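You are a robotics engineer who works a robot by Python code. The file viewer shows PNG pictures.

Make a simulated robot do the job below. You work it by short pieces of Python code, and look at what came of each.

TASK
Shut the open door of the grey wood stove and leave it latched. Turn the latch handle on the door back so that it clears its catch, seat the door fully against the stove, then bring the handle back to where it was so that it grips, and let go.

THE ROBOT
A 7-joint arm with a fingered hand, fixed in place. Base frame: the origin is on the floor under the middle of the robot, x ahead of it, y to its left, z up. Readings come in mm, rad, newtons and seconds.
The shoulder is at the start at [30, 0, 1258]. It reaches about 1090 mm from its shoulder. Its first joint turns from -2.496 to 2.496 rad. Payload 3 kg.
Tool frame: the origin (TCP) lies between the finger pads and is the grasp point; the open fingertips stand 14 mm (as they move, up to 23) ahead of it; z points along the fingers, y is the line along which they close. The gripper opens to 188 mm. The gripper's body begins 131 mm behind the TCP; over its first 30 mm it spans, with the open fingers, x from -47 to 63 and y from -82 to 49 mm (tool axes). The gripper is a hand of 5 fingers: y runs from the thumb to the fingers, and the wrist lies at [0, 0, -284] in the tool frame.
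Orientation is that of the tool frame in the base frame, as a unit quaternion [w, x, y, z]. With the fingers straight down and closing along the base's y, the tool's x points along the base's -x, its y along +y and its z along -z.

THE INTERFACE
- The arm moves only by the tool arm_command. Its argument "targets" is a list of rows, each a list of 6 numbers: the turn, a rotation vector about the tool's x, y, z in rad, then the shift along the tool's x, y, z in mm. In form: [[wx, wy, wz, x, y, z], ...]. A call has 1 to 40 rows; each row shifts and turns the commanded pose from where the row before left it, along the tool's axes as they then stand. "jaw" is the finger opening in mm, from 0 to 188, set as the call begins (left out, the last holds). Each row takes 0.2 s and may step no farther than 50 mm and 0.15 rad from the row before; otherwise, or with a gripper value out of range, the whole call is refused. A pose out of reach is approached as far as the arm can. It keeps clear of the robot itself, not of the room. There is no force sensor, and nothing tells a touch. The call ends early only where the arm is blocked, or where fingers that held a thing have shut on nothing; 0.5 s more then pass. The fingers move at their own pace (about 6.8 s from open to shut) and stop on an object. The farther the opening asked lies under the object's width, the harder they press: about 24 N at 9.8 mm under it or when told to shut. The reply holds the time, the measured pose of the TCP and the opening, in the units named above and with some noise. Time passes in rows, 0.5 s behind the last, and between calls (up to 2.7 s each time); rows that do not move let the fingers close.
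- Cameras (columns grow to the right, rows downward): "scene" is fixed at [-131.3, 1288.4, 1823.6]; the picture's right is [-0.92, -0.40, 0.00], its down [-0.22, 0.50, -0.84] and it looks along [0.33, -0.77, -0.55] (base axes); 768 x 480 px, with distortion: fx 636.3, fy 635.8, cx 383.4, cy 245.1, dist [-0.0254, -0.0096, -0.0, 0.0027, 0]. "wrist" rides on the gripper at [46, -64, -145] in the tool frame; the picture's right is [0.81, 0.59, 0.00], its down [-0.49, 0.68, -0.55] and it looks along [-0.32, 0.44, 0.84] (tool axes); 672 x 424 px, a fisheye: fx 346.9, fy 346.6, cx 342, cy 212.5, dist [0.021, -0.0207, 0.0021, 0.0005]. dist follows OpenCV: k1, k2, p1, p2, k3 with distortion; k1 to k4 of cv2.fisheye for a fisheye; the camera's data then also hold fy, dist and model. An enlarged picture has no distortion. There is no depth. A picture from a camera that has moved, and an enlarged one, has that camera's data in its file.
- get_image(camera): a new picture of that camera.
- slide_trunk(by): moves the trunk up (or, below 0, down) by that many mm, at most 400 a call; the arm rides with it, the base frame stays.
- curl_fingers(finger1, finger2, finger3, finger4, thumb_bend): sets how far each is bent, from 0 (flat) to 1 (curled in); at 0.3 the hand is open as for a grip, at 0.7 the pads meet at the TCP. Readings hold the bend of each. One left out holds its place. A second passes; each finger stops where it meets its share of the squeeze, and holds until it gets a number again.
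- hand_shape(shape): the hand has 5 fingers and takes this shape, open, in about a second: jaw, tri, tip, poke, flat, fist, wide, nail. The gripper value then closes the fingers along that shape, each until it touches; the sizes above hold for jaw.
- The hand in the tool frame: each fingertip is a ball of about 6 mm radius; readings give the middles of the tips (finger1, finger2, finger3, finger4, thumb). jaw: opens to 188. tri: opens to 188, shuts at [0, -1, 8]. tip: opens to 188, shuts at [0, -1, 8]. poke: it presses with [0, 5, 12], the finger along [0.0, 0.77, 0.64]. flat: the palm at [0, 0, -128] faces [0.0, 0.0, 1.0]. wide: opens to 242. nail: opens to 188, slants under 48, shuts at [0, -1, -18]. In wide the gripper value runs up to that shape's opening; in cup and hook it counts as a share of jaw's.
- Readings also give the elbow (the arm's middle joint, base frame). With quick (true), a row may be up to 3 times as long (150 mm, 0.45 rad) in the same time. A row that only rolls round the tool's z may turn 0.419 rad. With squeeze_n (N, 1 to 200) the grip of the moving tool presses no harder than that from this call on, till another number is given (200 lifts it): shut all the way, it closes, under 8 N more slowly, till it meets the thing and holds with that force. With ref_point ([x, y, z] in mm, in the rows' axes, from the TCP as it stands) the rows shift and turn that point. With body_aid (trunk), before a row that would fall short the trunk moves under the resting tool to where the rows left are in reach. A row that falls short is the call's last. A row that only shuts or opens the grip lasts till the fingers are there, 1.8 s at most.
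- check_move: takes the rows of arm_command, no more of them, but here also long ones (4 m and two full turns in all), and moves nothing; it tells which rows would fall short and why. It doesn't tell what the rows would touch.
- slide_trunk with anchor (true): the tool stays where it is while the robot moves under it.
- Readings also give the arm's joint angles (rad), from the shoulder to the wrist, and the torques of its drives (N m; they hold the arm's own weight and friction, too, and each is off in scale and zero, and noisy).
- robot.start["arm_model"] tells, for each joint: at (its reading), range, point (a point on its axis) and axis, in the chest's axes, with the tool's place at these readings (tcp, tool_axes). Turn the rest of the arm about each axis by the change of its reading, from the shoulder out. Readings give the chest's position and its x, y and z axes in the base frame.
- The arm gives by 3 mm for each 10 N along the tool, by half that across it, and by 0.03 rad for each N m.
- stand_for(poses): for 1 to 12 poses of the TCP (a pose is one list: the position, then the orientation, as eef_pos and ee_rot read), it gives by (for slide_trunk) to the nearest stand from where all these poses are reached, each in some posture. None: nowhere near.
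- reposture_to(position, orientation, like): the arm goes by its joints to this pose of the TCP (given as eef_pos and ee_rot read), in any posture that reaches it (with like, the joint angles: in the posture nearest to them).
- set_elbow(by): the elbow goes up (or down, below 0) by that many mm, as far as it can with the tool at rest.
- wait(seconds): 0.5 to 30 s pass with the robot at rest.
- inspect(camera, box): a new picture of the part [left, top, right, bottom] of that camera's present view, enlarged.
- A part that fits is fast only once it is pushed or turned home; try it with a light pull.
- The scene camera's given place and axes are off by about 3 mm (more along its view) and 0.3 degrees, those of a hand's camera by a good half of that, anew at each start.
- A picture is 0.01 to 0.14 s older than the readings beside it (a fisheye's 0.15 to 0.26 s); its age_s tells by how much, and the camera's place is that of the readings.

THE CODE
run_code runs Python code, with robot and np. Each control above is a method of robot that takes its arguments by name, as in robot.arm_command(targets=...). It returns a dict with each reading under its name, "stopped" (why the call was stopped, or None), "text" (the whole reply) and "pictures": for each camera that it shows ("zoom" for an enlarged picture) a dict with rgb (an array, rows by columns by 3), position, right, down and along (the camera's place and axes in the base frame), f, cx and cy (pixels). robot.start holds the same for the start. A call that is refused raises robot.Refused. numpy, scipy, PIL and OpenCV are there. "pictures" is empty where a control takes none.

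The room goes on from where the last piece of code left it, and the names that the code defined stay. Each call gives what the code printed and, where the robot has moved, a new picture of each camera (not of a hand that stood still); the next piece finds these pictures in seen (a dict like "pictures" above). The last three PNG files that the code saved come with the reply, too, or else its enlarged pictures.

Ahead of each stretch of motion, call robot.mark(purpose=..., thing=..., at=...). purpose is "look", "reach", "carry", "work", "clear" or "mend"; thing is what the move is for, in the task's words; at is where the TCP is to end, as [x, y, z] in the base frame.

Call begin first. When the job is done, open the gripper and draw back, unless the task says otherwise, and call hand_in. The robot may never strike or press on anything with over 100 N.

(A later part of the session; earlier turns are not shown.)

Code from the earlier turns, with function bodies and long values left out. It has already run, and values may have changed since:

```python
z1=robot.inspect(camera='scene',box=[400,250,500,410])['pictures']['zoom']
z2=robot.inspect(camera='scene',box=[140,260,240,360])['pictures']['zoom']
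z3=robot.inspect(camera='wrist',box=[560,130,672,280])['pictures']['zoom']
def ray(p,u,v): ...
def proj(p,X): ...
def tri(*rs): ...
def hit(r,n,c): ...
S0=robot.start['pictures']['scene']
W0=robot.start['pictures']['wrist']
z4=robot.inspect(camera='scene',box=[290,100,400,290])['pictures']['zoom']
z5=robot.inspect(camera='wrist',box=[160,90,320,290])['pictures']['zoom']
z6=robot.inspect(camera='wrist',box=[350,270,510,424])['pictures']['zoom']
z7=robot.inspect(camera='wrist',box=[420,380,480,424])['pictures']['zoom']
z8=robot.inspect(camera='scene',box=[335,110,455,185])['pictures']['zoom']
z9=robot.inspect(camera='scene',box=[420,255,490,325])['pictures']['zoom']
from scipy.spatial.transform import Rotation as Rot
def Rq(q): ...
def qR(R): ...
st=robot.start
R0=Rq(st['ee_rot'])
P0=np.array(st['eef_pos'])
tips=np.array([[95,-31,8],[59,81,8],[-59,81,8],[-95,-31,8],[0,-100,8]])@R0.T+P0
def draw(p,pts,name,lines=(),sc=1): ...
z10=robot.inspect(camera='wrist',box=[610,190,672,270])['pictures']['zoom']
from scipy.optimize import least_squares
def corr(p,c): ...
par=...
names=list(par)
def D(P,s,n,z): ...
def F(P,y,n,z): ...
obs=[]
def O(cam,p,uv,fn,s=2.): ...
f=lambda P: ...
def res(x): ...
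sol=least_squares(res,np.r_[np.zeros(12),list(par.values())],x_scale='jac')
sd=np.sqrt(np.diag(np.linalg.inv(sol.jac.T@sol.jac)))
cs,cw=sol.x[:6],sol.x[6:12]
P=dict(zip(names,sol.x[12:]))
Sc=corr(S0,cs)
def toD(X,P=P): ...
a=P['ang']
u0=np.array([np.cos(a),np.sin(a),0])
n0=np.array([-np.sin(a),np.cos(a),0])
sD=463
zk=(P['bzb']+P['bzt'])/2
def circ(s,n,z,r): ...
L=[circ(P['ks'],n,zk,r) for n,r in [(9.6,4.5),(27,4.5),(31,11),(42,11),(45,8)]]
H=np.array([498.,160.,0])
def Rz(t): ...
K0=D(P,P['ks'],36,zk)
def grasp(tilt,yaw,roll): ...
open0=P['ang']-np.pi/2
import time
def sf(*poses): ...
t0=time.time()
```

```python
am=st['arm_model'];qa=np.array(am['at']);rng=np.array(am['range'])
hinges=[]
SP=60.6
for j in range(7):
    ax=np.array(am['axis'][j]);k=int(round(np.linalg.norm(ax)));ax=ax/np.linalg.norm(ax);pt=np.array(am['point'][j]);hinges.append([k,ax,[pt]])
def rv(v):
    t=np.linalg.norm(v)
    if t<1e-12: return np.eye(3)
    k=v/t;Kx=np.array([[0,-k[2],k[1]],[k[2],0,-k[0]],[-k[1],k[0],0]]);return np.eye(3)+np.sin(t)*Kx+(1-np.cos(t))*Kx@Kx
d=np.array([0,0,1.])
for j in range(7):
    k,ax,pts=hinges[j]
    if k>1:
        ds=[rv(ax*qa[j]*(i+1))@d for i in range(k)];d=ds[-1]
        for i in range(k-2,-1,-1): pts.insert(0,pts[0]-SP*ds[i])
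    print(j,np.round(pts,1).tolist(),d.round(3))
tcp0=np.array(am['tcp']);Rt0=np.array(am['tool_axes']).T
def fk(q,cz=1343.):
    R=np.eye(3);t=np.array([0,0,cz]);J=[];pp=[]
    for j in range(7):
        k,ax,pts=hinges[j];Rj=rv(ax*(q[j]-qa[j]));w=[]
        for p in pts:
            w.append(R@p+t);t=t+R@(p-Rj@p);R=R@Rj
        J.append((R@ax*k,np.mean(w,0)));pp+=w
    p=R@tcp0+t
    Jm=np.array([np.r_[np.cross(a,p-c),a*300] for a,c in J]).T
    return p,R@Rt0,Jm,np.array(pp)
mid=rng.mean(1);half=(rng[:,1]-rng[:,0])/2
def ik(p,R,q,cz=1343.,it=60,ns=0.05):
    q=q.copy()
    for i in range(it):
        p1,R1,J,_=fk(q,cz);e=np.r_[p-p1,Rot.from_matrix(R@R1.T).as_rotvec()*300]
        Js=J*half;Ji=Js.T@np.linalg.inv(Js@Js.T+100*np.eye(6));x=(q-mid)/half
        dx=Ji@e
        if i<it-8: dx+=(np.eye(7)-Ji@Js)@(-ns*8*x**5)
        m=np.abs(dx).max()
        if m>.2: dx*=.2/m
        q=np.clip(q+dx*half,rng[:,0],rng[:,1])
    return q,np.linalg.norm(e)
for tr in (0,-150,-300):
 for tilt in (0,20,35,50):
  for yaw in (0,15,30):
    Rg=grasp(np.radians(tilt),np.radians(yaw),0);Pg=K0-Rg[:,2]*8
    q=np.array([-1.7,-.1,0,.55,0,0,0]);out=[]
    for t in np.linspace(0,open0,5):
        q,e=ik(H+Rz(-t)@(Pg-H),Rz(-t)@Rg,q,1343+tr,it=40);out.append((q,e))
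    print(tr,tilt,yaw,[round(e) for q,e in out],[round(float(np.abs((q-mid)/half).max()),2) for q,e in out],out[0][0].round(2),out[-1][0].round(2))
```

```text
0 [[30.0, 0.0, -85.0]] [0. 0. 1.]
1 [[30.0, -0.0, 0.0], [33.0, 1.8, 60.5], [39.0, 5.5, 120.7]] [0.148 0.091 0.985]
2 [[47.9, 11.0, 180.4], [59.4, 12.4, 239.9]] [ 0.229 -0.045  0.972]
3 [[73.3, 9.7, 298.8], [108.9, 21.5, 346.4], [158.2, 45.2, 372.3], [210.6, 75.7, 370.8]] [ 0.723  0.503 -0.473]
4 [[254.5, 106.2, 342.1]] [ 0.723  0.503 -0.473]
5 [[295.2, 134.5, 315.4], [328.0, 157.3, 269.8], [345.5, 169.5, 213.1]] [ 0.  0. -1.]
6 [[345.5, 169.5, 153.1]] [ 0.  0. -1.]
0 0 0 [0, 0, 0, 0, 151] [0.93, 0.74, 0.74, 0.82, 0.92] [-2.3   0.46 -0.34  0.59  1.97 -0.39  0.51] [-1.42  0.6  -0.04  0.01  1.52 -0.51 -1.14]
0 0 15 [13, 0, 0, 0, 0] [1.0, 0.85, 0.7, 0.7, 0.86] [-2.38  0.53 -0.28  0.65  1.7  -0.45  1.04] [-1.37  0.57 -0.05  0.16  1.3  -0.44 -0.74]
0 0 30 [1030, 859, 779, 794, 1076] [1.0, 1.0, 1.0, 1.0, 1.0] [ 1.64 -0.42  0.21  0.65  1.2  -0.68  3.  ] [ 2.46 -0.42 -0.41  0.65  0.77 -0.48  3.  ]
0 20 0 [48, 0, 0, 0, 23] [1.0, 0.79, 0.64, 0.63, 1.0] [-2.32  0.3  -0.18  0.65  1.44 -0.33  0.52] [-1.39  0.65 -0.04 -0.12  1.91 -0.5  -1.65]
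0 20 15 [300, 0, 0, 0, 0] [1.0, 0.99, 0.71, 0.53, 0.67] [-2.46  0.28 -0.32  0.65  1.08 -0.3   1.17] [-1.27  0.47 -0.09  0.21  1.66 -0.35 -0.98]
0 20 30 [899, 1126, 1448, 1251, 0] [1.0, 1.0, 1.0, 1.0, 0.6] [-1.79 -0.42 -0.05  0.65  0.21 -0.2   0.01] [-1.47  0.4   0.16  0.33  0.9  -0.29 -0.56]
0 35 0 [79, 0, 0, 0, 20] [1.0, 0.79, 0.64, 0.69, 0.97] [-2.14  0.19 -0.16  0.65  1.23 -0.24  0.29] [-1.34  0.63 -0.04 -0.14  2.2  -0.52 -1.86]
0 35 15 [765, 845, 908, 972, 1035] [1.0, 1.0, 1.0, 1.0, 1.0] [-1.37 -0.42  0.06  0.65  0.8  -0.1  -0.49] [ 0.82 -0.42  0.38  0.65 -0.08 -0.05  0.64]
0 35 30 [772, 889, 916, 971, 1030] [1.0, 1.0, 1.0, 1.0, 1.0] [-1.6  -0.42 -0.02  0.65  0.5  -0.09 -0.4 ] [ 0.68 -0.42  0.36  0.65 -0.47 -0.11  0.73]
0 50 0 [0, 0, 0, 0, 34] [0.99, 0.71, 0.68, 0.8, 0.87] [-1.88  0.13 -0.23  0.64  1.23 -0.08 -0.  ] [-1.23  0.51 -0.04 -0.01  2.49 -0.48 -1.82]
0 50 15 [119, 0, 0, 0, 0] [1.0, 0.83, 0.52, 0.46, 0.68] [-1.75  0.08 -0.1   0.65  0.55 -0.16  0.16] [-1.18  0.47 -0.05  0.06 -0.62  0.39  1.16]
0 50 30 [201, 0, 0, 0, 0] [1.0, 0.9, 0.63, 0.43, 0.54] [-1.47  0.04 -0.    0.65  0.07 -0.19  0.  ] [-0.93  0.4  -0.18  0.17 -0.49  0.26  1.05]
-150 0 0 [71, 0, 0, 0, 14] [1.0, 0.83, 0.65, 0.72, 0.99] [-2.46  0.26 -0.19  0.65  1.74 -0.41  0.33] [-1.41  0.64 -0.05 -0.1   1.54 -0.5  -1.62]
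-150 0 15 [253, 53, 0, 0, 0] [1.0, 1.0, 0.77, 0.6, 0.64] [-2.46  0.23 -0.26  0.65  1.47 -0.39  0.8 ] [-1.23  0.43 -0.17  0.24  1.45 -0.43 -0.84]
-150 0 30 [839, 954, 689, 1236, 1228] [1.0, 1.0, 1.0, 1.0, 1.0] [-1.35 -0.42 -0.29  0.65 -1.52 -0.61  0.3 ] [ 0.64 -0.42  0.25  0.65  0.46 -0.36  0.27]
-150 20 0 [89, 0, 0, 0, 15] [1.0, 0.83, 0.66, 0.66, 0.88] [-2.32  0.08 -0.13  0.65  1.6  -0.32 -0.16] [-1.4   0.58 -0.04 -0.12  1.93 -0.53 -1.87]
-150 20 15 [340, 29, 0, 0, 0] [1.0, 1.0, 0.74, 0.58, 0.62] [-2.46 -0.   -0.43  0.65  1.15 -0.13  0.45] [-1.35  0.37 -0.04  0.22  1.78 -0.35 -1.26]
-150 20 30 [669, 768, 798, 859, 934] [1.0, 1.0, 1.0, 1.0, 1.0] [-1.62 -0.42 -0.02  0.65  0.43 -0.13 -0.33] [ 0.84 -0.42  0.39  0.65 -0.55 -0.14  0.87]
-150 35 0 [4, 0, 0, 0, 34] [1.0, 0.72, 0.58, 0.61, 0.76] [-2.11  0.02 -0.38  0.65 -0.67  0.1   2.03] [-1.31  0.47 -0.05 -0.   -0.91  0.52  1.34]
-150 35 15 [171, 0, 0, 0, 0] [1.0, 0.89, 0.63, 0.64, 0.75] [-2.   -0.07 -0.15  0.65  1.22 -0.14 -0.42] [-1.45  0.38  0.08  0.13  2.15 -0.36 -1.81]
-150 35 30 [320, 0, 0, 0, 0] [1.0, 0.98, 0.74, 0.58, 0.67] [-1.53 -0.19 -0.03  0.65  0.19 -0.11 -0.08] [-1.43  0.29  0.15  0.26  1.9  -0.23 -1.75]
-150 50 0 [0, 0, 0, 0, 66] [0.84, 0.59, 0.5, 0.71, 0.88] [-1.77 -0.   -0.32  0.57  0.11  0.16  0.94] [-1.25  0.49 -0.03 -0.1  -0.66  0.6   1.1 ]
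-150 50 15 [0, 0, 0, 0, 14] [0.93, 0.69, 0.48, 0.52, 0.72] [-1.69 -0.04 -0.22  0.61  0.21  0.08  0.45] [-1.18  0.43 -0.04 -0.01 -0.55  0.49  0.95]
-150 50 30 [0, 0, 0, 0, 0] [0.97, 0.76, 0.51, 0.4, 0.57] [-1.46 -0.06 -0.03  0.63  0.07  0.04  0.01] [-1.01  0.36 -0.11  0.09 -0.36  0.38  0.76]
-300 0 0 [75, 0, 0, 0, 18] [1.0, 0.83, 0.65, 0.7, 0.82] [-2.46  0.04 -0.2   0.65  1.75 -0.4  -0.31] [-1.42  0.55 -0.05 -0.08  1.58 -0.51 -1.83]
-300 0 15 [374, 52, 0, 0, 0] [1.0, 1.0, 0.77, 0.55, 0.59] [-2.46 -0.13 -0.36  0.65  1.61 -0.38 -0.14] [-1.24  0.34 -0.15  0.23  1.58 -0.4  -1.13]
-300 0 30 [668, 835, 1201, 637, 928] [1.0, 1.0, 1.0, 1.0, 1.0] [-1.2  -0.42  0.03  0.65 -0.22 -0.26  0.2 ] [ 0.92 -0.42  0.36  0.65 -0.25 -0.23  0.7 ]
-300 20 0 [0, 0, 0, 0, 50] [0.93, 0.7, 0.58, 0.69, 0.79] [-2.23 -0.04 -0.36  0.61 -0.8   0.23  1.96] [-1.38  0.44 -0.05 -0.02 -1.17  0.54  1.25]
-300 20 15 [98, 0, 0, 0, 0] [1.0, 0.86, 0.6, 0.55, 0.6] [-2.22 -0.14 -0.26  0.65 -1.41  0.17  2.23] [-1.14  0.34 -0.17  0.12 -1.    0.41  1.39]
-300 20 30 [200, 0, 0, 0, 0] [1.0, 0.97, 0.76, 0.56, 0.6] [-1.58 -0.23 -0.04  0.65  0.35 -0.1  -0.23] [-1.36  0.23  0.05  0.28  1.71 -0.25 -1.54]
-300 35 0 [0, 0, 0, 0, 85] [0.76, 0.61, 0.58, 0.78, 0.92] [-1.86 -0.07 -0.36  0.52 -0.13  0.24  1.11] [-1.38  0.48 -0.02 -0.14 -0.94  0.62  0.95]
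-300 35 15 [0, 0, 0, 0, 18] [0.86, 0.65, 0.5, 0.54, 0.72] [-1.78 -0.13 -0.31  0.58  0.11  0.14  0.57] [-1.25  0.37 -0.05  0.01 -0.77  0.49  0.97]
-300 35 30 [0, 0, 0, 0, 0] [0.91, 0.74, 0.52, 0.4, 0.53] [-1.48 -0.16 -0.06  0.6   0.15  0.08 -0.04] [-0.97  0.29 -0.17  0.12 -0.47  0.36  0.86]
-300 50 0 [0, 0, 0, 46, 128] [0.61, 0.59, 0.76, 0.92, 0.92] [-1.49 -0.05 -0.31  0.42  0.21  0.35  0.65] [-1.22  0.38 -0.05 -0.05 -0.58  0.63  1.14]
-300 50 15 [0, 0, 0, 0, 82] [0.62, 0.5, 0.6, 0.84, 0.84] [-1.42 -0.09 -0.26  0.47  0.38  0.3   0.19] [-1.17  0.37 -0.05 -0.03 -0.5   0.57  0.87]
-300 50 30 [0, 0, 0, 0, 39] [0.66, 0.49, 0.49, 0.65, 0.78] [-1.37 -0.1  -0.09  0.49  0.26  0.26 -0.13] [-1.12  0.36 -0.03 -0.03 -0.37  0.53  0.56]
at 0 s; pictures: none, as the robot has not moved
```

```python
def hc(c,r,z): return np.array([[c[0]+r*np.cos(t),c[1]+r*np.sin(t),z] for t in np.linspace(0,2*np.pi,50)])
print('pole foot',hit(ray(Sc,580,170),[0,0,1],1258),'arm foot',hit(ray(Sc,553,140),[0,0,1],1258))
draw(Sc,fk(qa)[3],'a.png',[hc((0,0),150,1258),hc((0,0),150,900)],sc=2)
from scipy.spatial.transform import Slerp
def rows_from(p,R,poses):
    out=[]
    for p2,R2 in poses:
        out.append([float(v) for v in np.r_[Rot.from_matrix(R.T@R2).as_rotvec(),R.T@(p2-p)]]);p,R=p2,R2
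    return out
sp=452.8;kn=35.5
def knob(t,th,sp=sp):   # t: door closing angle, th: latch angle
    r=P['ks']-sp
    return H+Rz(-t)@(D(P,sp+r*np.cos(th),kn,zk+r*np.sin(th))-H)
def pose(t,th,tilt,yaw,roll,back=0,dz=5):
    R=Rz(-t)@grasp(np.radians(tilt),np.radians(yaw),np.radians(roll)+th)
    return knob(t,th)-R[:,2]*(dz+back),R
def interp(a,b,n):
    s=Slerp([0,1],Rot.from_matrix([a[1],b[1]]))
    return [(a[0]+(b[0]-a[0])*k,s(k).as_matrix()) for k in np.linspace(0,1,n+1)[1:]]
for roll in range(-180,180,30):
    print(roll,np.degrees(np.linalg.norm(Rot.from_matrix(R0.T@pose(0,0,10,-10,roll)[1]).as_rotvec())).round(),end='; ')
TH=np.radians(38)
def whole(t0,y0,t1,y1,roll):
    ps=interp((P0,R0),pose(0,0,t0,y0,roll,45),12)+[pose(0,0,t0,y0,roll)]+[pose(0,TH*k,t0,y0,roll) for k in (.5,1)]
    ps+=[pose((open0+.012)*k,TH,t0+(t1-t0)*k,y0+(y1-y0)*k,roll) for k in np.linspace(0,1,13)[1:]]
    ps+=[pose(open0+.012,TH*k,t1,y1,roll) for k in (.5,0)]+[pose(open0,0,t1,y1,roll,80)]
    return ps
r=robot.check_move(targets=rows_from(P0,R0,whole(10,-10,10,15,-30)));print(r['text']);print(r.keys())
```

```text
pole foot [ -28.33586508  106.88855356 1258.        ] arm foot [  48.65875588  -15.66363841 1258.        ]
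-180 142.0; -150 121.0; -120 102.0; -90 88.0; -60 81.0; -30 82.0; 0 92.0; 30 108.0; 60 128.0; 90 150.0; 120 172.0; 150 165.0; would fall short: row 3, 4, 5, 6, 7, 8, 9, 10, 11, 12, 13, 14, 15, 16, 17, 18, 19, 20, 21, 22, 23, 24, 25, 26 (row 3: joint 4 at its end (1 is at the shoulder); short by 6.0 mm and 0.017 rad; another posture of the arm reaches the last pose; with body_aid the robot looks for a place from which the rows are in reach)
fingertips at the last pose, as now bent (base frame): [[353.0, 695.0, 1116.0], [365.0, 724.0, 1229.0], [402.0, 629.0, 1287.0], [412.0, 541.0, 1209.0], [381.0, 582.0, 1104.0]]
dict_keys(['stopped', 'text', 'would fall short', 'fingertips at the last pose, as now bent (base frame)', 'pictures'])
at 0 s; pictures: scene, wrist, a.png
```

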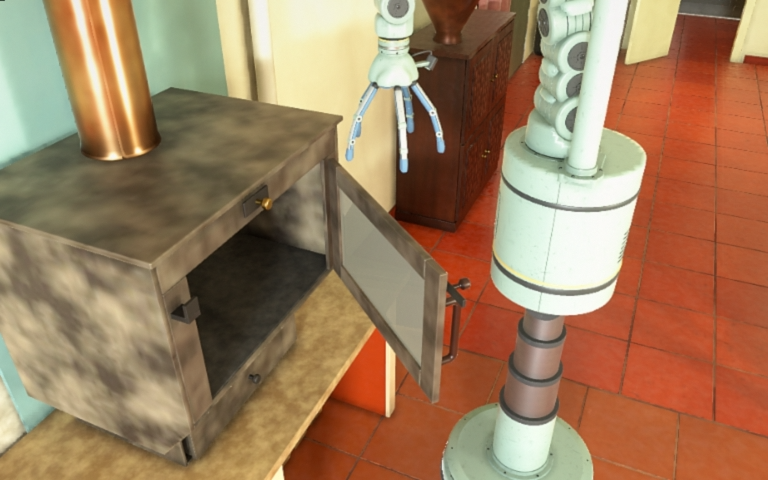

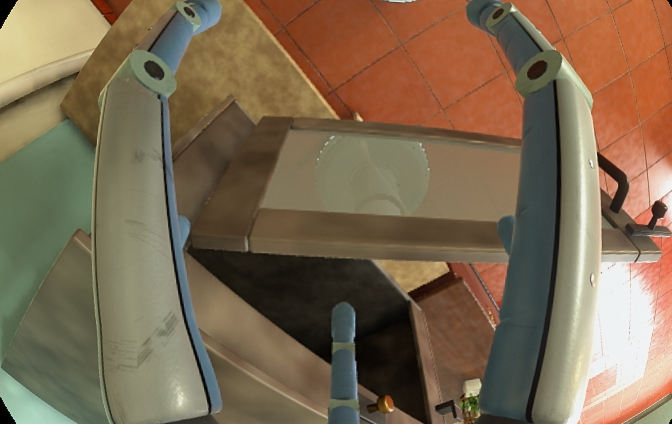

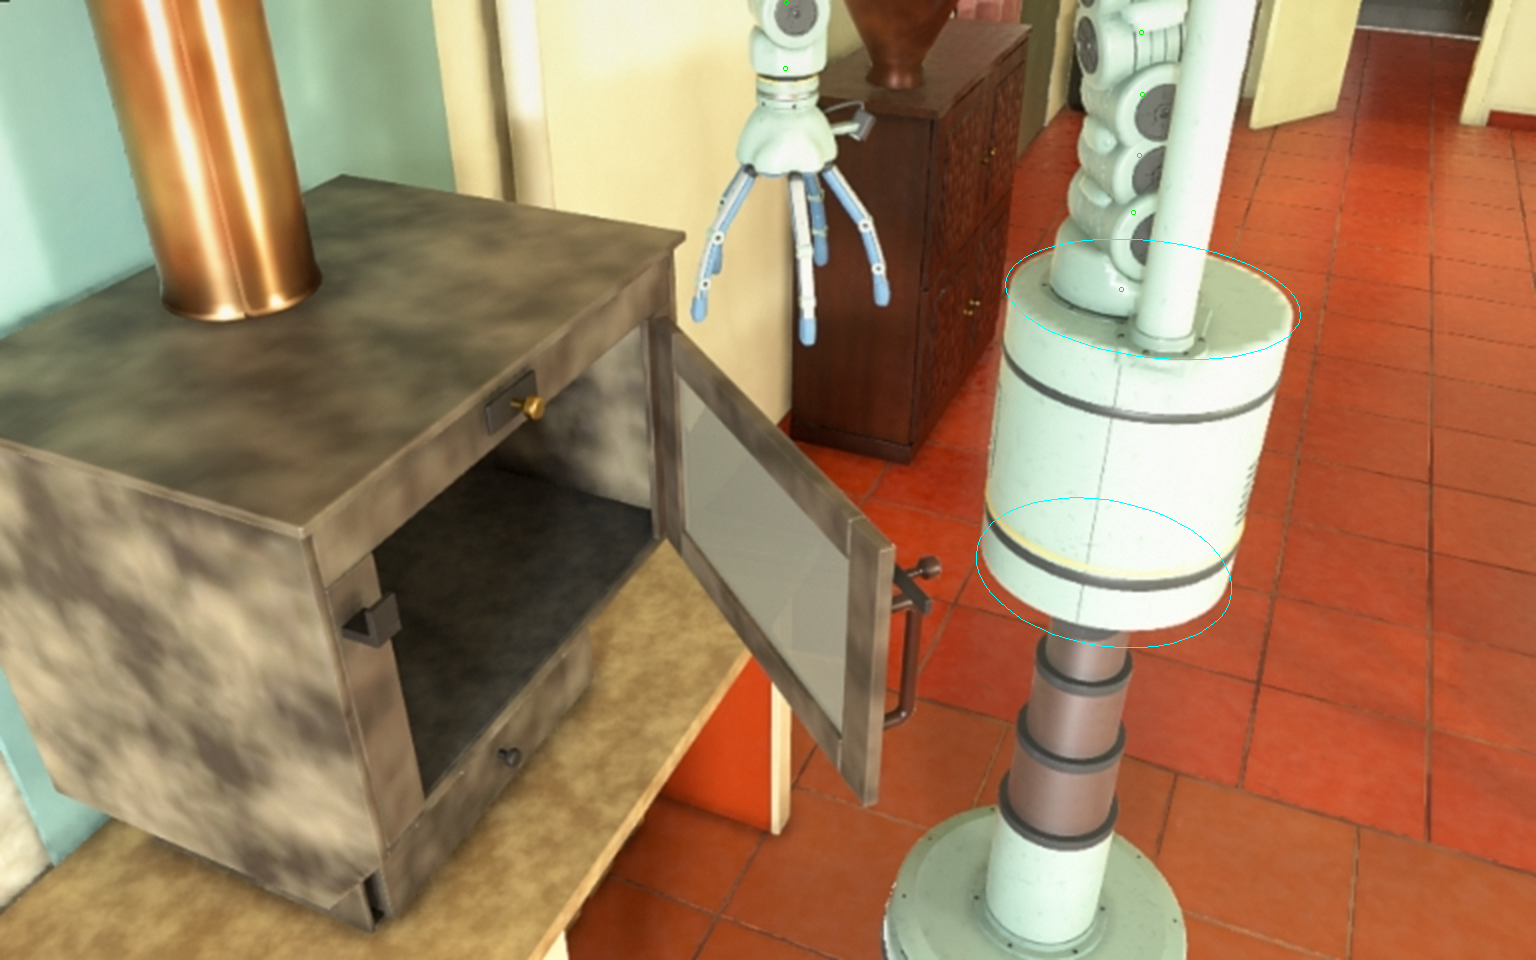

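```python
def jpath(q0,q1,n,cz=1343.): return [fk(q0+(q1-q0)*k,cz)[:2] for k in np.linspace(0,1,n+1)[1:]]
def chk(ps,p=None,R=None):
    r=robot.check_move(targets=rows_from(P0 if p is None else p,R0 if R is None else R,ps));return r['would fall short']
for q2,q4 in [(0.058,.473),(0,.6),(-.1,.6),(.15,.55),(.3,.5),(.5,.5)]:
    q1=qa.copy();q1[1]=q2;q1[3]=q4;q1[2]=0;q1[5]=np.clip((np.pi-3*q2-4*q4)/3,-.6,.6);qq=q1.copy();qq[0]=-2.35
    print(q2,q4,chk(jpath(qa,q1,6)+jpath(q1,qq,18)))
for tilt in (10,20,30,40):
    print(tilt,[(yaw,[sf(pose(0,0,tilt,yaw,roll,30))['by'] for roll in (-90,-20,50)]) for yaw in (-20,-10,0,10,20,30)])
```

```text
0.058 0.473 row 21, 23, 24 (row 21: the arm would meet the robot's body; short by 12.0 mm and 0.035 rad; another posture of the arm reaches the last pose; with body_aid the robot looks for a place from which the rows are in reach)
Traceback (most recent call last):
  File "code10", line 6, in <module>
    print(q2,q4,chk(jpath(qa,q1,6)+jpath(q1,qq,18)))
                ~~~^^^^^^^^^^^^^^^^^^^^^^^^^^^^^^^^
  File "code10", line 3, in chk
    r=robot.check_move(targets=rows_from(P0 if p is None else p,R0 if R is None else R,ps));return r['would fall short']
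                                                                                                   ~^^^^^^^^^^^^^^^^^^^^
KeyError: 'would fall short'
at 0 s; pictures: scene, wrist
```

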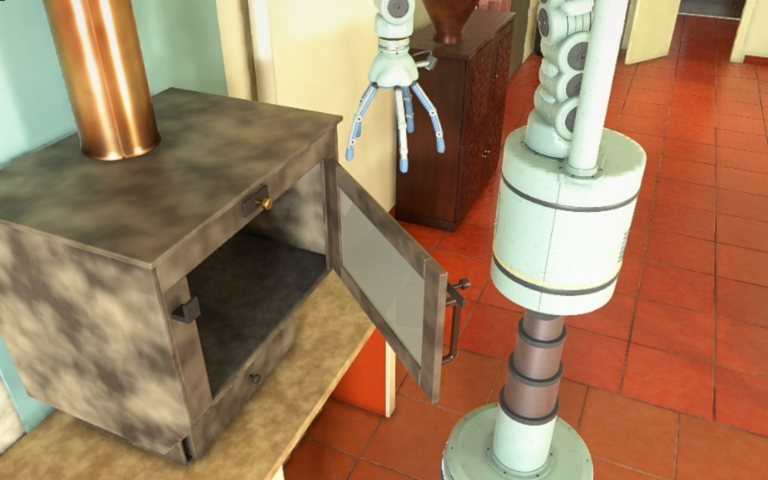

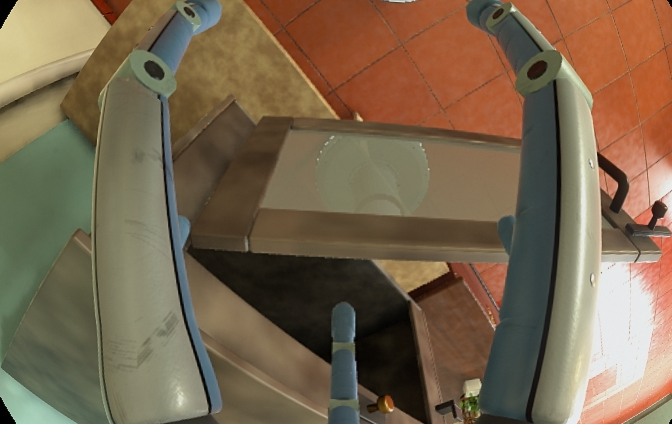

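```python
def chk(ps,p=None,R=None):
    r=robot.check_move(targets=rows_from(P0 if p is None else p,R0 if R is None else R,ps));return r.get('would fall short',r['text'].split('\n')[0])[:230]
for q2,q4 in [(0,.6),(-.1,.6),(.15,.55),(.3,.5),(.5,.5)]:
    q1=qa.copy();q1[1]=q2;q1[3]=q4;q1[2]=0;q1[5]=np.clip((np.pi-3*q2-4*q4)/3,-.6,.6);qq=q1.copy();qq[0]=-2.35
    print(q2,q4,chk(jpath(qa,q1,6)+jpath(q1,qq,18)))
for tilt in (10,20,30,40):
    print(tilt,[(yaw,[sf(pose(0,0,tilt,yaw,roll,30))['text'][4:] for roll in (-90,-20,50)]) for yaw in (-20,-10,0,10,20,30)])
```

```text
0 0.6 every row is in reach
-0.1 0.6 row 20, 21, 22, 23, 24 (row 20: the arm would meet the robot's body; short by 12.0 mm and 0.052 rad; no clear posture reaches the last pose from here; with body_aid the robot looks for a place from which the rows are in reach)
0.15 0.55 row 15, 16, 17, 18, 19, 20, 21, 22, 23, 24 (row 15: the arm would meet the robot's body; short by 12.0 mm and 0.035 rad; the last pose is in reach with the trunk moved by -50.0 mm; with body_aid the robot looks for a place from wh
0.3 0.5 row 15, 16, 17, 18, 19, 20, 21, 22, 23, 24 (row 15: the arm would meet the robot's body; short by 10.0 mm and 0.017 rad; the last pose is in reach with the trunk moved by -200.0 mm; with body_aid the robot looks for a place from w
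0.5 0.5 row 20, 21, 22, 23, 24 (row 20: the arm would meet the robot's body; short by 6.0 mm and 0.017 rad; the last pose is in reach with the trunk moved by -350.0 mm; with body_aid the robot looks for a place from which the rows are in 
10 [(-20, ['-300.0', '-300.0', '-300.0']), (-10, ['-300.0', '-300.0', '-300.0']), (0, ['None', 'None', 'None']), (10, ['None', 'None', 'None']), (20, ['None', 'None', 'None']), (30, ['None', 'None', 'None'])]
20 [(-20, ['-200.0', '-200.0', '-200.0']), (-10, ['-200.0', '-200.0', '-200.0']), (0, ['-300.0', '-300.0', '-300.0']), (10, ['None', 'None', 'None']), (20, ['None', 'None', 'None']), (30, ['None', 'None', 'None'])]
30 [(-20, ['-200.0', '-200.0', '-200.0']), (-10, ['-200.0', '-100.0', '-200.0']), (0, ['-200.0', '-200.0', '-200.0']), (10, ['None', 'None', 'None']), (20, ['None', 'None', 'None']), (30, ['None', 'None', 'None'])]
40 [(-20, ['-100.0', '-100.0', '-100.0']), (-10, ['-100.0', '-100.0', '-100.0']), (0, ['-200.0', '-200.0', '-200.0']), (10, ['None', 'None', 'None']), (20, ['None', 'None', 'None']), (30, ['-300.0', 'None', 'None'])]
at 0 s; pictures: scene, wrist
```

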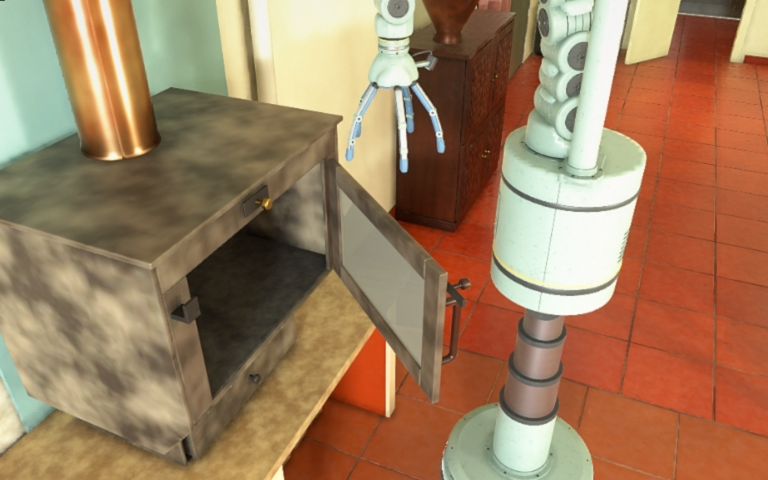

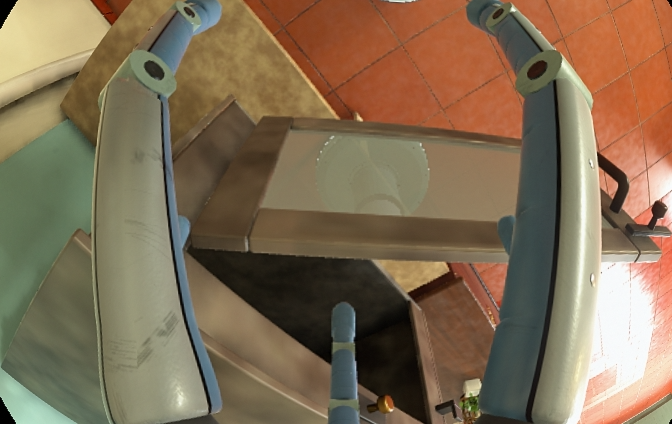

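```python
ez=np.array([0,0,1.])
def graspR(al,ph,k=0):
    al,ph=np.radians([al,ph]);w=-ez*np.cos(ph)+u0*np.sin(ph)
    z=-n0*np.cos(al)+w*np.sin(al);e=-n0*np.sin(al)-w*np.cos(al)   # e: toward the stem
    return np.stack([np.cross(e,z),e,z],1)@Rz(np.radians(72*k))
def gp(t,th,G,back=0,dz=3,sp=sp):
    R=Rz(-t)@rv(-n0*th)@G
    return knob(t,th,sp)-R[:,2]*(dz+back),R
for k in range(-2,3):
    G=graspR(50,30,k);print(k,np.degrees(np.linalg.norm(Rot.from_matrix(R0.T@G).as_rotvec())).round(),'cam',toD(gp(0,0,G)[0]+G@[46,-64,-145]))
def job(G):
    ps=[gp(0,0,G,35),gp(0,0,G)]
    ps+=[gp((open0+.012)*k,TH*min(1,k/.5),G) for k in np.linspace(0,1,11)[1:]]
    ps+=[gp(open0+.012,TH*k,G) for k in (.5,-.05)]+[gp(open0,0,G,80)]
    return ps
t0=time.time()
for tr in (0,-100,-200,-280,-360):
  for al in (35,40,45,50,55,60,65):
    row=[]
    for ph in (10,20,30,40,50):
        G=graspR(al,ph,0);ps=job(G);up=np.array([0,0,-tr])
        q=np.array([-1.4,0,0,.5,0,.1,0.]);E=[];Q=[]
        for p,R in ps:
            q,e=ik(p+up,R,q,it=25);E.append(e);Q.append(q)
            if e>3:break
        if max(E)>3: continue
        qs,_=ik(P0+up,R0,qa)
        pre=[(P0+up*k,R0) for k in (.5,1)]+jpath(qs,Q[0],10)
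        c=chk(pre+[(p+up,R) for p,R in ps[1:]]);Q=np.array(Q)
        row.append((ph,round(float(Q[:,3].max()),2),round(float(Q[:,3].min()),2),'OK' if c.startswith('every') else c[:14]+c[c.find(':'):c.find(':')+28]))
    if row: print(tr,al,row)
print(time.time()-t0)
```

```text
-2 102.0 cam [ 357.2  111.7 1249.9]
-1 53.0 cam [ 410.   179.3 1214.9]
0 69.0 cam [ 490.4  179.7 1261. ]
1 128.0 cam [ 487.3  112.3 1324.5]
2 166.0 cam [ 405.    70.3 1317.7]
-100 60 [(20, 0.63, 0.0, 'row 13 (row 13: the arm would meet the rob')]
-100 65 [(30, 0.64, 0.15, 'OK')]
-200 45 [(20, 0.64, -0.07, 'row 8, 12, 22,: the arm would meet the rob')]
-200 55 [(30, 0.62, 0.08, 'row 25 (row 25: the arm would meet the rob')]
-200 60 [(30, 0.59, 0.07, 'OK'), (40, 0.63, 0.18, 'OK')]
-200 65 [(30, 0.56, 0.02, 'OK'), (40, 0.6, 0.13, 'OK'), (50, 0.63, 0.23, 'OK')]
-280 40 [(30, 0.63, 0.04, 'row 2, 3, 6, 1: joint 6 at its end (1 is a')]
-280 45 [(30, 0.6, 0.01, 'row 2, 3, 7, 1: joint 6 at its end (1 is a'), (40, 0.64, 0.15, 'row 2, 3, 13, : joint 6 at its end (1 is a')]
-280 50 [(30, 0.58, -0.04, 'row 2, 3, 12 (: joint 6 at its end (1 is a'), (40, 0.62, 0.13, 'row 2, 3, 25 (: joint 6 at its end (1 is a')]
-280 55 [(40, 0.6, 0.1, 'row 2, 3 (row : joint 6 at its end (1 is a')]
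-280 60 [(40, 0.58, 0.1, 'row 2, 3 (row : joint 6 at its end (1 is a'), (50, 0.61, 0.21, 'row 2, 3 (row : joint 6 at its end (1 is a')]
-280 65 [(50, 0.59, 0.2, 'row 2, 3, 17 (: joint 6 at its end (1 is a')]
-360 35 [(40, 0.6, 0.05, 'row 2, 3, 4, 5: joint 6 at its end (1 is a'), (50, 0.64, 0.17, 'row 2, 3, 4, 5: joint 6 at its end (1 is a')]
-360 40 [(40, 0.58, 0.03, 'row 2, 3, 4, 5: joint 6 at its end (1 is a'), (50, 0.62, 0.16, 'row 2, 3, 4, 2: joint 6 at its end (1 is a')]
-360 45 [(40, 0.57, 0.01, 'row 2, 3, 4, 1: joint 6 at its end (1 is a'), (50, 0.61, 0.15, 'row 2, 3, 23, : joint 6 at its end (1 is a')]
-360 50 [(40, 0.55, -0.03, 'row 2, 3, 5 (r: joint 6 at its end (1 is a'), (50, 0.6, 0.13, 'row 2, 3, 25 (: joint 6 at its end (1 is a')]
-360 55 [(50, 0.58, 0.12, 'row 2, 3 (row : joint 6 at its end (1 is a')]
25.305649280548096
at 0 s; pictures: scene, wrist
```

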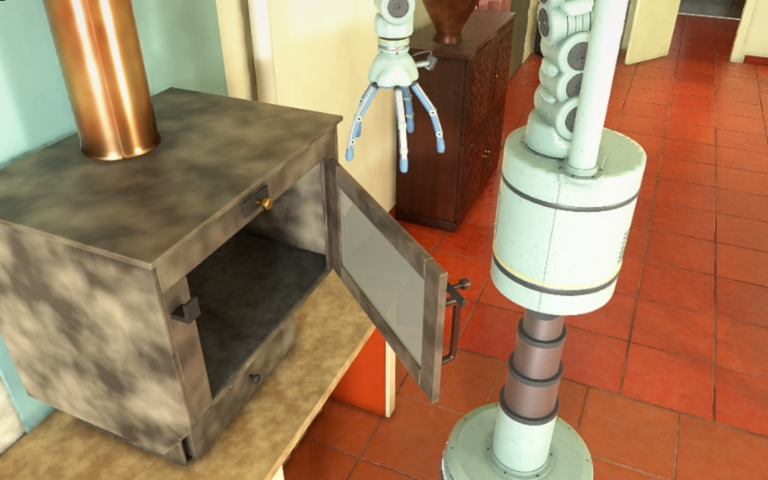

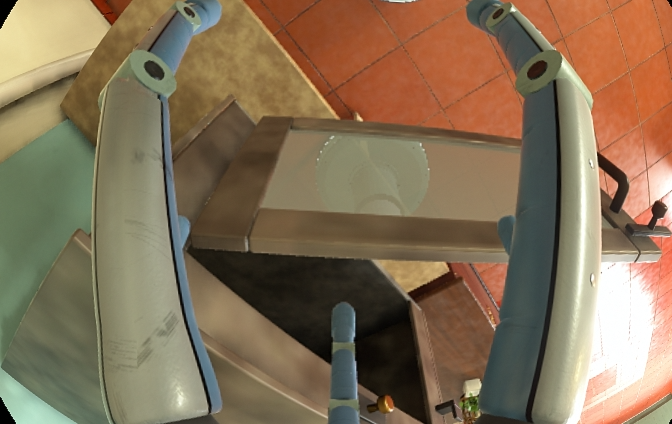

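```python
def job(G,over=.02):
    ps=[gp(0,0,G,35,11),gp(0,0,G,0,11)]
    ps+=[gp((open0+over)*k,TH*min(1,k/.5),G,0,11) for k in np.linspace(0,1,11)[1:]]
    ps+=[gp(open0+over,TH*k,G,0,11) for k in (.5,-.05)]+[gp(open0,0,G,40,11)]
    p,R=ps[-1];ps+=[(p+[-70,-20,30],R)]
    return ps
t0=time.time()
for tr in (-200,-230,-260,-290,-320):
  for al in (42,46,50,54,58):
    row=[]
    for ph in (30,35,40,45):
        G=graspR(al,ph,0);ps=job(G);up=np.array([0,0,-tr])
        q=np.array([-1.4,0,0,.5,0,.1,0.]);E=[];Q=[]
        for p,R in ps:
            q,e=ik(p+up,R,q,it=20);E.append(e);Q.append(q)
            if e>3:break
        if max(E)>3: continue
        pre=jpath(qa,Q[0],10)
        c=chk(pre+[(p+up,R) for p,R in ps[1:]]);Q=np.array(Q)
        row.append((ph,round(float(Q[:,3].max()),2),round(float(Q[:,3].min()),2),'OK' if c.startswith('every') else c[:c.find('(')]+c[c.find(':'):c.find(':')+20]))
    if row: print(tr,al,row)
print(time.time()-t0)
```

```text
-200 54 [(30, 0.63, 0.09, 'OK')]
-200 58 [(30, 0.61, 0.07, 'OK'), (35, 0.62, 0.13, 'OK'), (40, 0.64, 0.18, 'row 20, 21, 22, 23, 24, 25 : joint 5 at its end')]
-230 46 [(30, 0.64, 0.09, 'row 9, 10, 11, 16, 17, 18, 21, 22, 23, 24, 25 : the arm would meet')]
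-230 50 [(30, 0.62, 0.07, 'OK'), (35, 0.64, 0.14, 'row 23 : the arm would meet')]
-230 54 [(30, 0.6, 0.04, 'OK'), (35, 0.62, 0.11, 'OK'), (40, 0.64, 0.18, 'row 25 : the arm would meet')]
-230 58 [(30, 0.58, 0.02, 'OK'), (35, 0.6, 0.1, 'OK'), (40, 0.62, 0.15, 'row 25 : the arm would meet')]
-260 42 [(30, 0.64, 0.07, 'row 8, 10, 21, 22, 23, 24, 25 : the arm would meet')]
-260 46 [(30, 0.62, 0.04, 'row 9, 21, 22, 23, 24, 25 : the arm would meet'), (35, 0.64, 0.12, 'row 10, 16, 17, 18, 19, 20, 21, 22, 23, 24, 25 : the arm would meet')]
-260 50 [(30, 0.59, 0.02, 'OK'), (35, 0.62, 0.1, 'OK'), (40, 0.64, 0.16, 'row 23 : the arm would meet')]
-260 54 [(30, 0.58, -0.02, 'OK'), (35, 0.6, 0.07, 'OK'), (40, 0.62, 0.14, 'OK'), (45, 0.64, 0.2, 'row 25 : the arm would meet')]
-260 58 [(35, 0.58, 0.06, 'OK'), (40, 0.6, 0.12, 'OK'), (45, 0.62, 0.18, 'row 25 : the arm would meet')]
-290 42 [(30, 0.61, 0.0, 'row 8, 10, 21, 22, 23, 24, 25 : the arm would meet'), (35, 0.63, 0.09, 'row 9, 10, 16, 17, 18, 21, 22, 23, 24, 25 : the arm would meet'), (40, 0.64, 0.15, 'row 10, 11, 12, 13, 14, 15, 16, 17, 18, 19, 20, 21, 22, 23, 24, 25 : the arm would meet')]
-290 46 [(30, 0.59, -0.04, 'row 9, 21, 22, 23, 24, 25 : the arm would meet'), (35, 0.61, 0.07, 'row 11, 23 : the arm would meet'), (40, 0.63, 0.14, 'row 23, 25 : the arm would meet')]
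-290 50 [(35, 0.59, 0.05, 'OK'), (40, 0.61, 0.12, 'OK'), (45, 0.64, 0.18, 'row 23 : the arm would meet')]
-290 54 [(35, 0.58, 0.02, 'OK'), (40, 0.6, 0.09, 'OK'), (45, 0.62, 0.16, 'OK')]
-290 58 [(35, 0.56, -0.0, 'OK'), (40, 0.58, 0.09, 'OK'), (45, 0.6, 0.14, 'OK')]
-320 42 [(35, 0.59, 0.03, 'row 9, 10, 21, 22, 23, 24, 25 : the arm would meet'), (40, 0.61, 0.11, 'row 10, 16, 17, 18, 19, 20, 21, 22, 23, 24, 25 : the arm would meet'), (45, 0.64, 0.17, 'row 23, 25 : the arm would meet')]
-320 46 [(35, 0.58, 0.01, 'row 11, 22, 23, 24, 25 : the arm would meet'), (40, 0.6, 0.09, 'row 23 : the arm would meet'), (45, 0.63, 0.15, 'row 23, 25 : the arm would meet')]
-320 50 [(35, 0.57, -0.03, 'OK'), (40, 0.59, 0.07, 'OK'), (45, 0.61, 0.14, 'OK')]
-320 54 [(40, 0.58, 0.04, 'OK'), (45, 0.6, 0.11, 'OK')]
-320 58 [(40, 0.56, 0.04, 'OK'), (45, 0.59, 0.11, 'OK')]
23.733551025390625
at 0 s; pictures: scene, wrist
```

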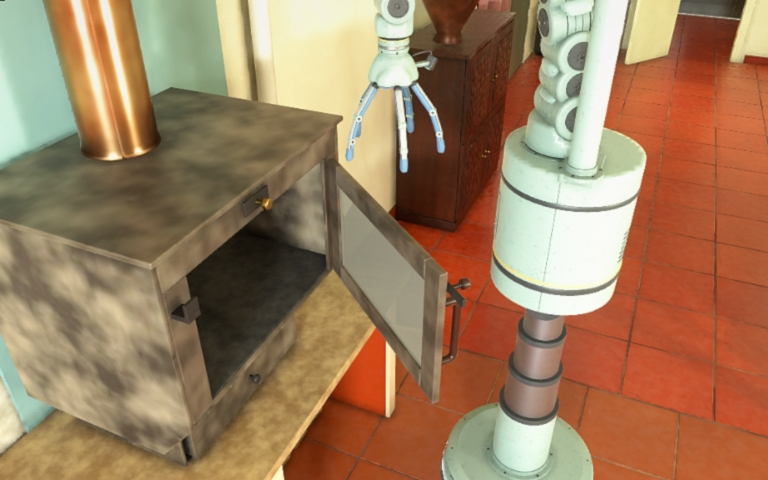

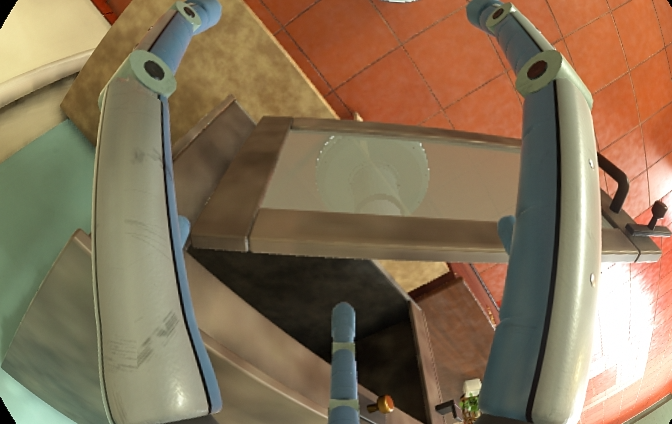

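```python
G=graspR(54,34,0)
for tr in (-200,-220,-230,-240,-250):
    up=np.array([0,0,-tr]);print(tr,ik(P0+up,R0,qa)[0].round(2),chk([(P0+up*k,R0) for k in np.linspace(0,1,9)[1:]]))
def smooth(n): 
    k=np.linspace(0,1,n+1)[1:];return 0.5*k+0.5*(3*k*k-2*k**3)
def bez(a,b,c1,c2,n):
    s=Slerp([0,1],Rot.from_matrix([a[1],b[1]]))
    return [((1-k)**3*a[0]+3*(1-k)**2*k*c1+3*(1-k)*k*k*c2+k**3*b[0],s(k).as_matrix()) for k in smooth(n)]
pre=gp(0,0,G,55,11);print(pre[0],toD(pre[0]))
path=bez((P0,R0),pre,P0+[-50,90,25],pre[0]+[55,-40,45],22)
def handpts(w):
    r=w/2+6;k=(r-6)/94;out=[]
    for an in np.radians([-18,54,126,198,270]):
        d=np.array([np.cos(an),np.sin(an),0])
        J=[d*38+[0,0,-128],d*(50+26*k)+[0,0,-56-9*k],d*(34+60*k)+[0,0,-16-11*k],d*r+[0,0,8+36*k*(1-k)]]
        for A,B in zip(J,J[1:]): out+=[A+(B-A)*x for x in (.33,.66,1)]
    return np.array(out)
def boxd(X,lo,hi): return np.linalg.norm(np.maximum(0,np.maximum(np.array(lo)-X,X-np.array(hi))),axis=1).min()
up=np.array([0,0,230]);q=ik(P0+up,R0,qa)[0]
for i,(p,R) in enumerate(path):
    w=max(38,188-27.6*.2*i);X=handpts(w)@R.T+p;Xd=np.array([toD(x) for x in X]);q,e=ik(p+up,R,q,it=20)
    print(i,p.round(),round(w),'door',round(boxd(Xd,[0,-15,900],[488,0,1209])-8),'stove',round(boxd(X,[496,90,800],[1000,730,1280])-8),q.round(2),round(e))
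ps=[(P0+up*k,R0) for k in (.5,1)]+[(p+up,R) for p,R in path[1::2]+job(G)]
print(chk(ps))
```

```text
-200 [-0.49  0.06  0.    0.26 -0.    0.64 -1.08] every row is in reach
-220 [-0.49  0.06  0.    0.23 -0.    0.68 -1.08] every row is in reach
-230 [-0.49  0.07  0.    0.21 -0.    0.68 -1.08] row 8 (row 8: joint 6 at its end (1 is at the shoulder); short by 5.0 mm and 0.0 rad; the last pose is in reach with the trunk moved by 50.0 mm; with body_aid the robot looks for a place from which the rows are in reach)
-240 [-0.49  0.08  0.    0.19 -0.    0.68 -1.08] row 8 (row 8: joint 6 at its end (1 is at the shoulder); short by 15.0 mm and 0.0 rad; the last pose is in reach with the trunk moved by 50.0 mm; with body_aid the robot looks for a place from which the rows are in reach)
-250 [-0.49  0.09  0.    0.16 -0.    0.68 -1.08] row 8 (row 8: joint 6 at its end (1 is at the shoulder); short by 24.0 mm and 0.0 rad; the last pose is in reach with the trunk moved by 50.0 mm; with body_aid the robot looks for a place from which the rows are in reach)
[  92.0326503   396.34805131 1219.66388677] [ 456.8   74.3 1219.7]
0 [ 341.  175. 1273.] 188 door 49 stove 53 [-0.5   0.07  0.01  0.21  0.01  0.68 -1.04] 20
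1 [ 336.  184. 1275.] 182 door 51 stove 62 [-0.52  0.07  0.01  0.21  0.02  0.68 -0.99] 21
2 [ 329.  194. 1277.] 177 door 53 stove 73 [-0.54  0.07  0.02  0.21  0.04  0.68 -0.94] 18
3 [ 320.  205. 1278.] 171 door 55 stove 85 [-0.57  0.06  0.04  0.22  0.05  0.68 -0.87] 10
4 [ 310.  217. 1279.] 166 door 57 stove 100 [-0.61  0.05  0.05  0.23  0.05  0.68 -0.8 ] 0
5 [ 298.  230. 1280.] 160 door 58 stove 115 [-0.65  0.04  0.07  0.24  0.06  0.66 -0.72] 0
6 [ 285.  244. 1280.] 155 door 58 stove 132 [-0.7   0.03  0.09  0.26  0.05  0.65 -0.63] 0
7 [ 270.  258. 1279.] 149 door 57 stove 150 [-0.75  0.01  0.1   0.28  0.05  0.62 -0.54] 0
8 [ 254.  273. 1277.] 144 door 56 stove 169 [-0.8  -0.01  0.12  0.3   0.04  0.59 -0.44] 0
9 [ 237.  287. 1275.] 138 door 53 stove 184 [-0.84 -0.03  0.14  0.33  0.04  0.56 -0.35] 0
10 [ 220.  301. 1272.] 133 door 50 stove 200 [-0.88 -0.04  0.15  0.36  0.04  0.53 -0.26] 0
11 [ 203.  315. 1268.] 127 door 46 stove 216 [-0.91 -0.06  0.15  0.38  0.04  0.49 -0.17] 0
12 [ 187.  328. 1263.] 122 door 41 stove 233 [-0.94 -0.08  0.16  0.41  0.05  0.45 -0.09] 0
13 [ 171.  340. 1258.] 116 door 36 stove 249 [-0.97 -0.1   0.16  0.44  0.06  0.41 -0.01] 0
14 [ 156.  351. 1253.] 111 door 32 stove 265 [-0.99 -0.11  0.15  0.47  0.07  0.37  0.07] 0
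15 [ 142.  361. 1248.] 105 door 28 stove 280 [-1.02 -0.13  0.15  0.5   0.08  0.33  0.14] 0
16 [ 130.  370. 1242.] 100 door 25 stove 294 [-1.06 -0.14  0.14  0.52  0.09  0.29  0.2 ] 0
17 [ 119.  377. 1237.] 94 door 24 stove 306 [-1.09 -0.15  0.13  0.54  0.1   0.25  0.27] 0
18 [ 110.  384. 1232.] 89 door 24 stove 316 [-1.13 -0.16  0.12  0.56  0.11  0.22  0.33] 0
19 [ 102.  389. 1227.] 83 door 25 stove 325 [-1.17 -0.17  0.11  0.58  0.12  0.19  0.39] 0
20 [  96.  393. 1223.] 78 door 27 stove 332 [-1.2  -0.17  0.1   0.6   0.12  0.16  0.44] 0
21 [  92.  396. 1220.] 72 door 29 stove 338 [-1.23 -0.17  0.08  0.61  0.13  0.14  0.48] 0
row 2, 3, 4, 27 (row 2: joint 6 at its end (1 is at the shoulder); short by 5.0 mm and 0.0 rad; another posture of the arm reaches the last pose; with body_aid the robot looks for a place from which the rows are in reach)
at 0 s; pictures: scene, wrist
```

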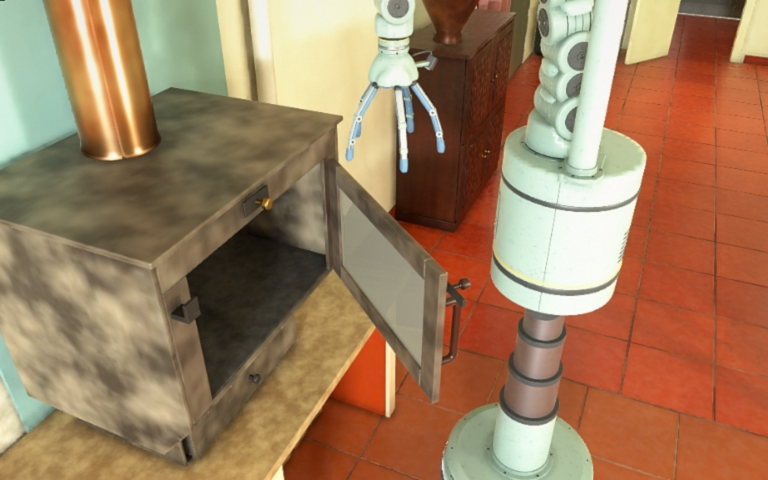

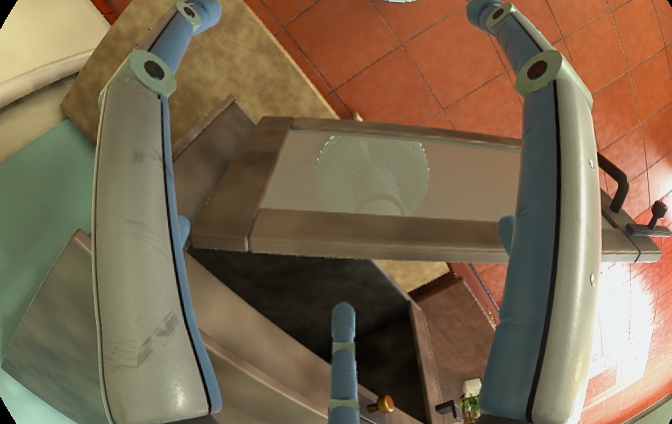

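```python
for tr in (-220,-240,-260):
  for al,ph in ((52,35),(54,34),(54,37),(54,40),(56,38)):
    G=graspR(al,ph,0);pre=gp(0,0,G,55,11);up=np.array([0,0,-tr])
    path=bez((P0,R0),pre,P0+[-40,100,15],pre[0]+[65,-30,45],22);m=9
    ps=path[1:m+1:2]+[(path[m][0]+up*k,path[m][1]) for k in (.33,.66,1)]+[(p+up,R) for p,R in path[m+2::2]+job(G)]
    print(tr,al,ph,len(ps),ik(*path[m],qa)[0].round(2),chk(ps)[:120])
```

```text
-220 52 35 30 [-0.63  0.01  0.13  0.57  0.15  0.23 -0.69] every row is in reach
-220 54 34 30 [-0.65  0.01  0.13  0.56  0.13  0.24 -0.66] every row is in reach
-220 54 37 30 [-0.63  0.01  0.14  0.56  0.14  0.24 -0.69] every row is in reach
-220 54 40 30 [-0.61  0.02  0.15  0.56  0.15  0.25 -0.71] row 17, 18, 19, 30 (row 17: joint 4 at its end (1 is at the shoulder); short by 31.0 mm and 0.14 rad; the last pose is i
-220 56 38 30 [-0.63  0.02  0.14  0.55  0.13  0.25 -0.68] every row is in reach
-240 52 35 30 [-0.63  0.01  0.13  0.57  0.15  0.23 -0.69] every row is in reach
-240 54 34 30 [-0.65  0.01  0.13  0.56  0.13  0.24 -0.66] every row is in reach
-240 54 37 30 [-0.63  0.01  0.14  0.56  0.14  0.24 -0.69] every row is in reach
-240 54 40 30 [-0.61  0.02  0.15  0.56  0.15  0.25 -0.71] row 30 (row 30: the arm would meet the robot's body; short by 9.0 mm and 0.0 rad; another posture of the arm reaches the
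-240 56 38 30 [-0.63  0.02  0.14  0.55  0.13  0.25 -0.68] every row is in reach
-260 52 35 30 [-0.63  0.01  0.13  0.57  0.15  0.23 -0.69] every row is in reach
-260 54 34 30 [-0.65  0.01  0.13  0.56  0.13  0.24 -0.66] every row is in reach
-260 54 37 30 [-0.63  0.01  0.14  0.56  0.14  0.24 -0.69] every row is in reach
-260 54 40 30 [-0.61  0.02  0.15  0.56  0.15  0.25 -0.71] every row is in reach
-260 56 38 30 [-0.63  0.02  0.14  0.55  0.13  0.25 -0.68] every row is in reach
at 0 s; pictures: scene, wrist
```

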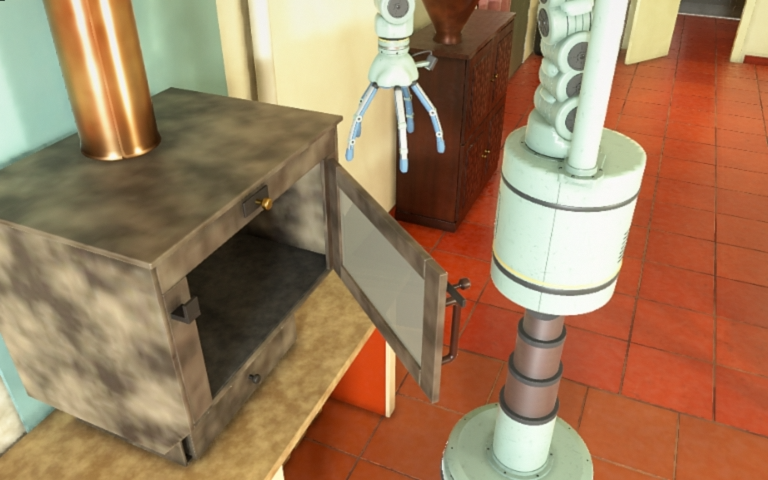

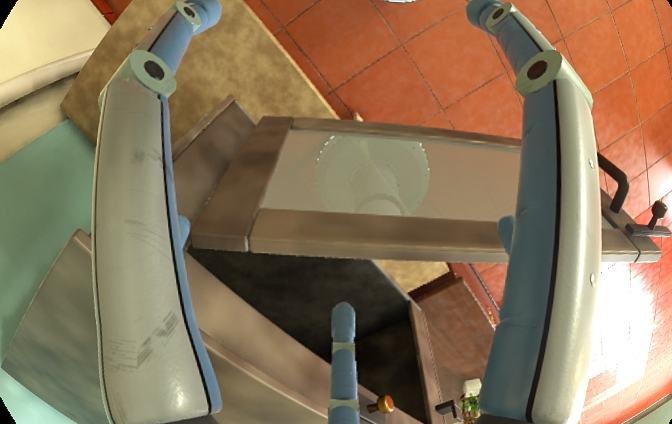

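```python
G=graspR(53,36,0);pre=gp(0,0,G,55,11)
path=bez((P0,R0),pre,P0+[-40,100,15],pre[0]+[65,-30,45],22)
cmd=(P0,R0);last=None
def go(ps,**kw):
    global cmd,last
    r=robot.arm_command(targets=rows_from(*cmd,ps),**kw);cmd=ps[-1];last=r;rep(r);return r
def rep(r):
    p=np.array(r['eef_pos']);R=Rq(r['ee_rot'])
    print(r['text']);print('stopped',r['stopped'],'err',(p-cmd[0]).round(1),Rot.from_matrix(R@cmd[1].T).as_rotvec().round(3))
robot.mark(purpose='reach',thing='latch handle',at=[float(v) for v in gp(0,0,G,0,11)[0]])
r=go(path[:10],jaw=40)
if not r['stopped']:
    last=robot.slide_trunk(by=-250-(r['chest position'][2]-1343),anchor=True);rep(last)
```

```text
t: 2.5
eef_pos: [245.9, 296.2, 1271.5]
ee_rot: [-0.079, 0.185, 0.963, 0.178]
gripper_width: 43.3
shape: jaw
bend: [0.63, 0.62, 0.62, 0.63, 0.6]
fingertips: [[23.4, -6.9, 7.6], [14.0, 20.1, 7.0], [-13.7, 20.5, 6.9], [-23.4, -6.9, 7.3], [1.1, -30.4, 7.2]]
joint angles: [-0.646, 0.012, 0.154, 0.559, 0.084, 0.239, -0.639]
joint torques: [-0.46, -10.29, 0.28, -3.5, 0.43, -0.16, 0.11]
elbow: [185.5, 57.6, 1708.4]
joints allow a turn about the tool's z of: [1.92, -3.142]
trunk travel left (down, up): [-366.0, 124.0]
chest position: [0.6, -0.8, 1343.6]
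chest axes: [[1.0, 0.0, -0.0001], [0.0, 1.0, -0.0001], [0.0001, 0.0001, 1.0]]
stopped None err [0.9 2.3 1.4] [-0.003 -0.003  0.005]
t: 6.7
eef_pos: [245.7, 296.0, 1271.7]
ee_rot: [-0.079, 0.185, 0.963, 0.178]
gripper_width: 40.3
shape: jaw
bend: [0.61, 0.61, 0.61, 0.61, 0.61]
fingertips: [[25.5, -7.9, 7.7], [16.1, 21.5, 7.2], [-15.1, 21.2, 7.4], [-25.1, -8.4, 7.9], [0.3, -25.7, 6.7]]
joint angles: [-0.709, -0.002, 0.07, 0.298, 0.215, 0.59, -0.431]
joint torques: [-0.83, -9.05, 0.38, -5.73, 0.71, -0.16, 0.05]
elbow: [126.1, 37.7, 1541.3]
trunk travel left (down, up): [-115.0, 375.0]
chest position: [0.1, 0.1, 1091.2]
chest axes: [[1.0, 0.0, 0.0], [0.0, 1.0, 0.0001], [0.0, -0.0001, 1.0]]
stopped None err [0.7 2.1 1.6] [-0.003 -0.003  0.005]
at 7 s; pictures: scene, wrist
```

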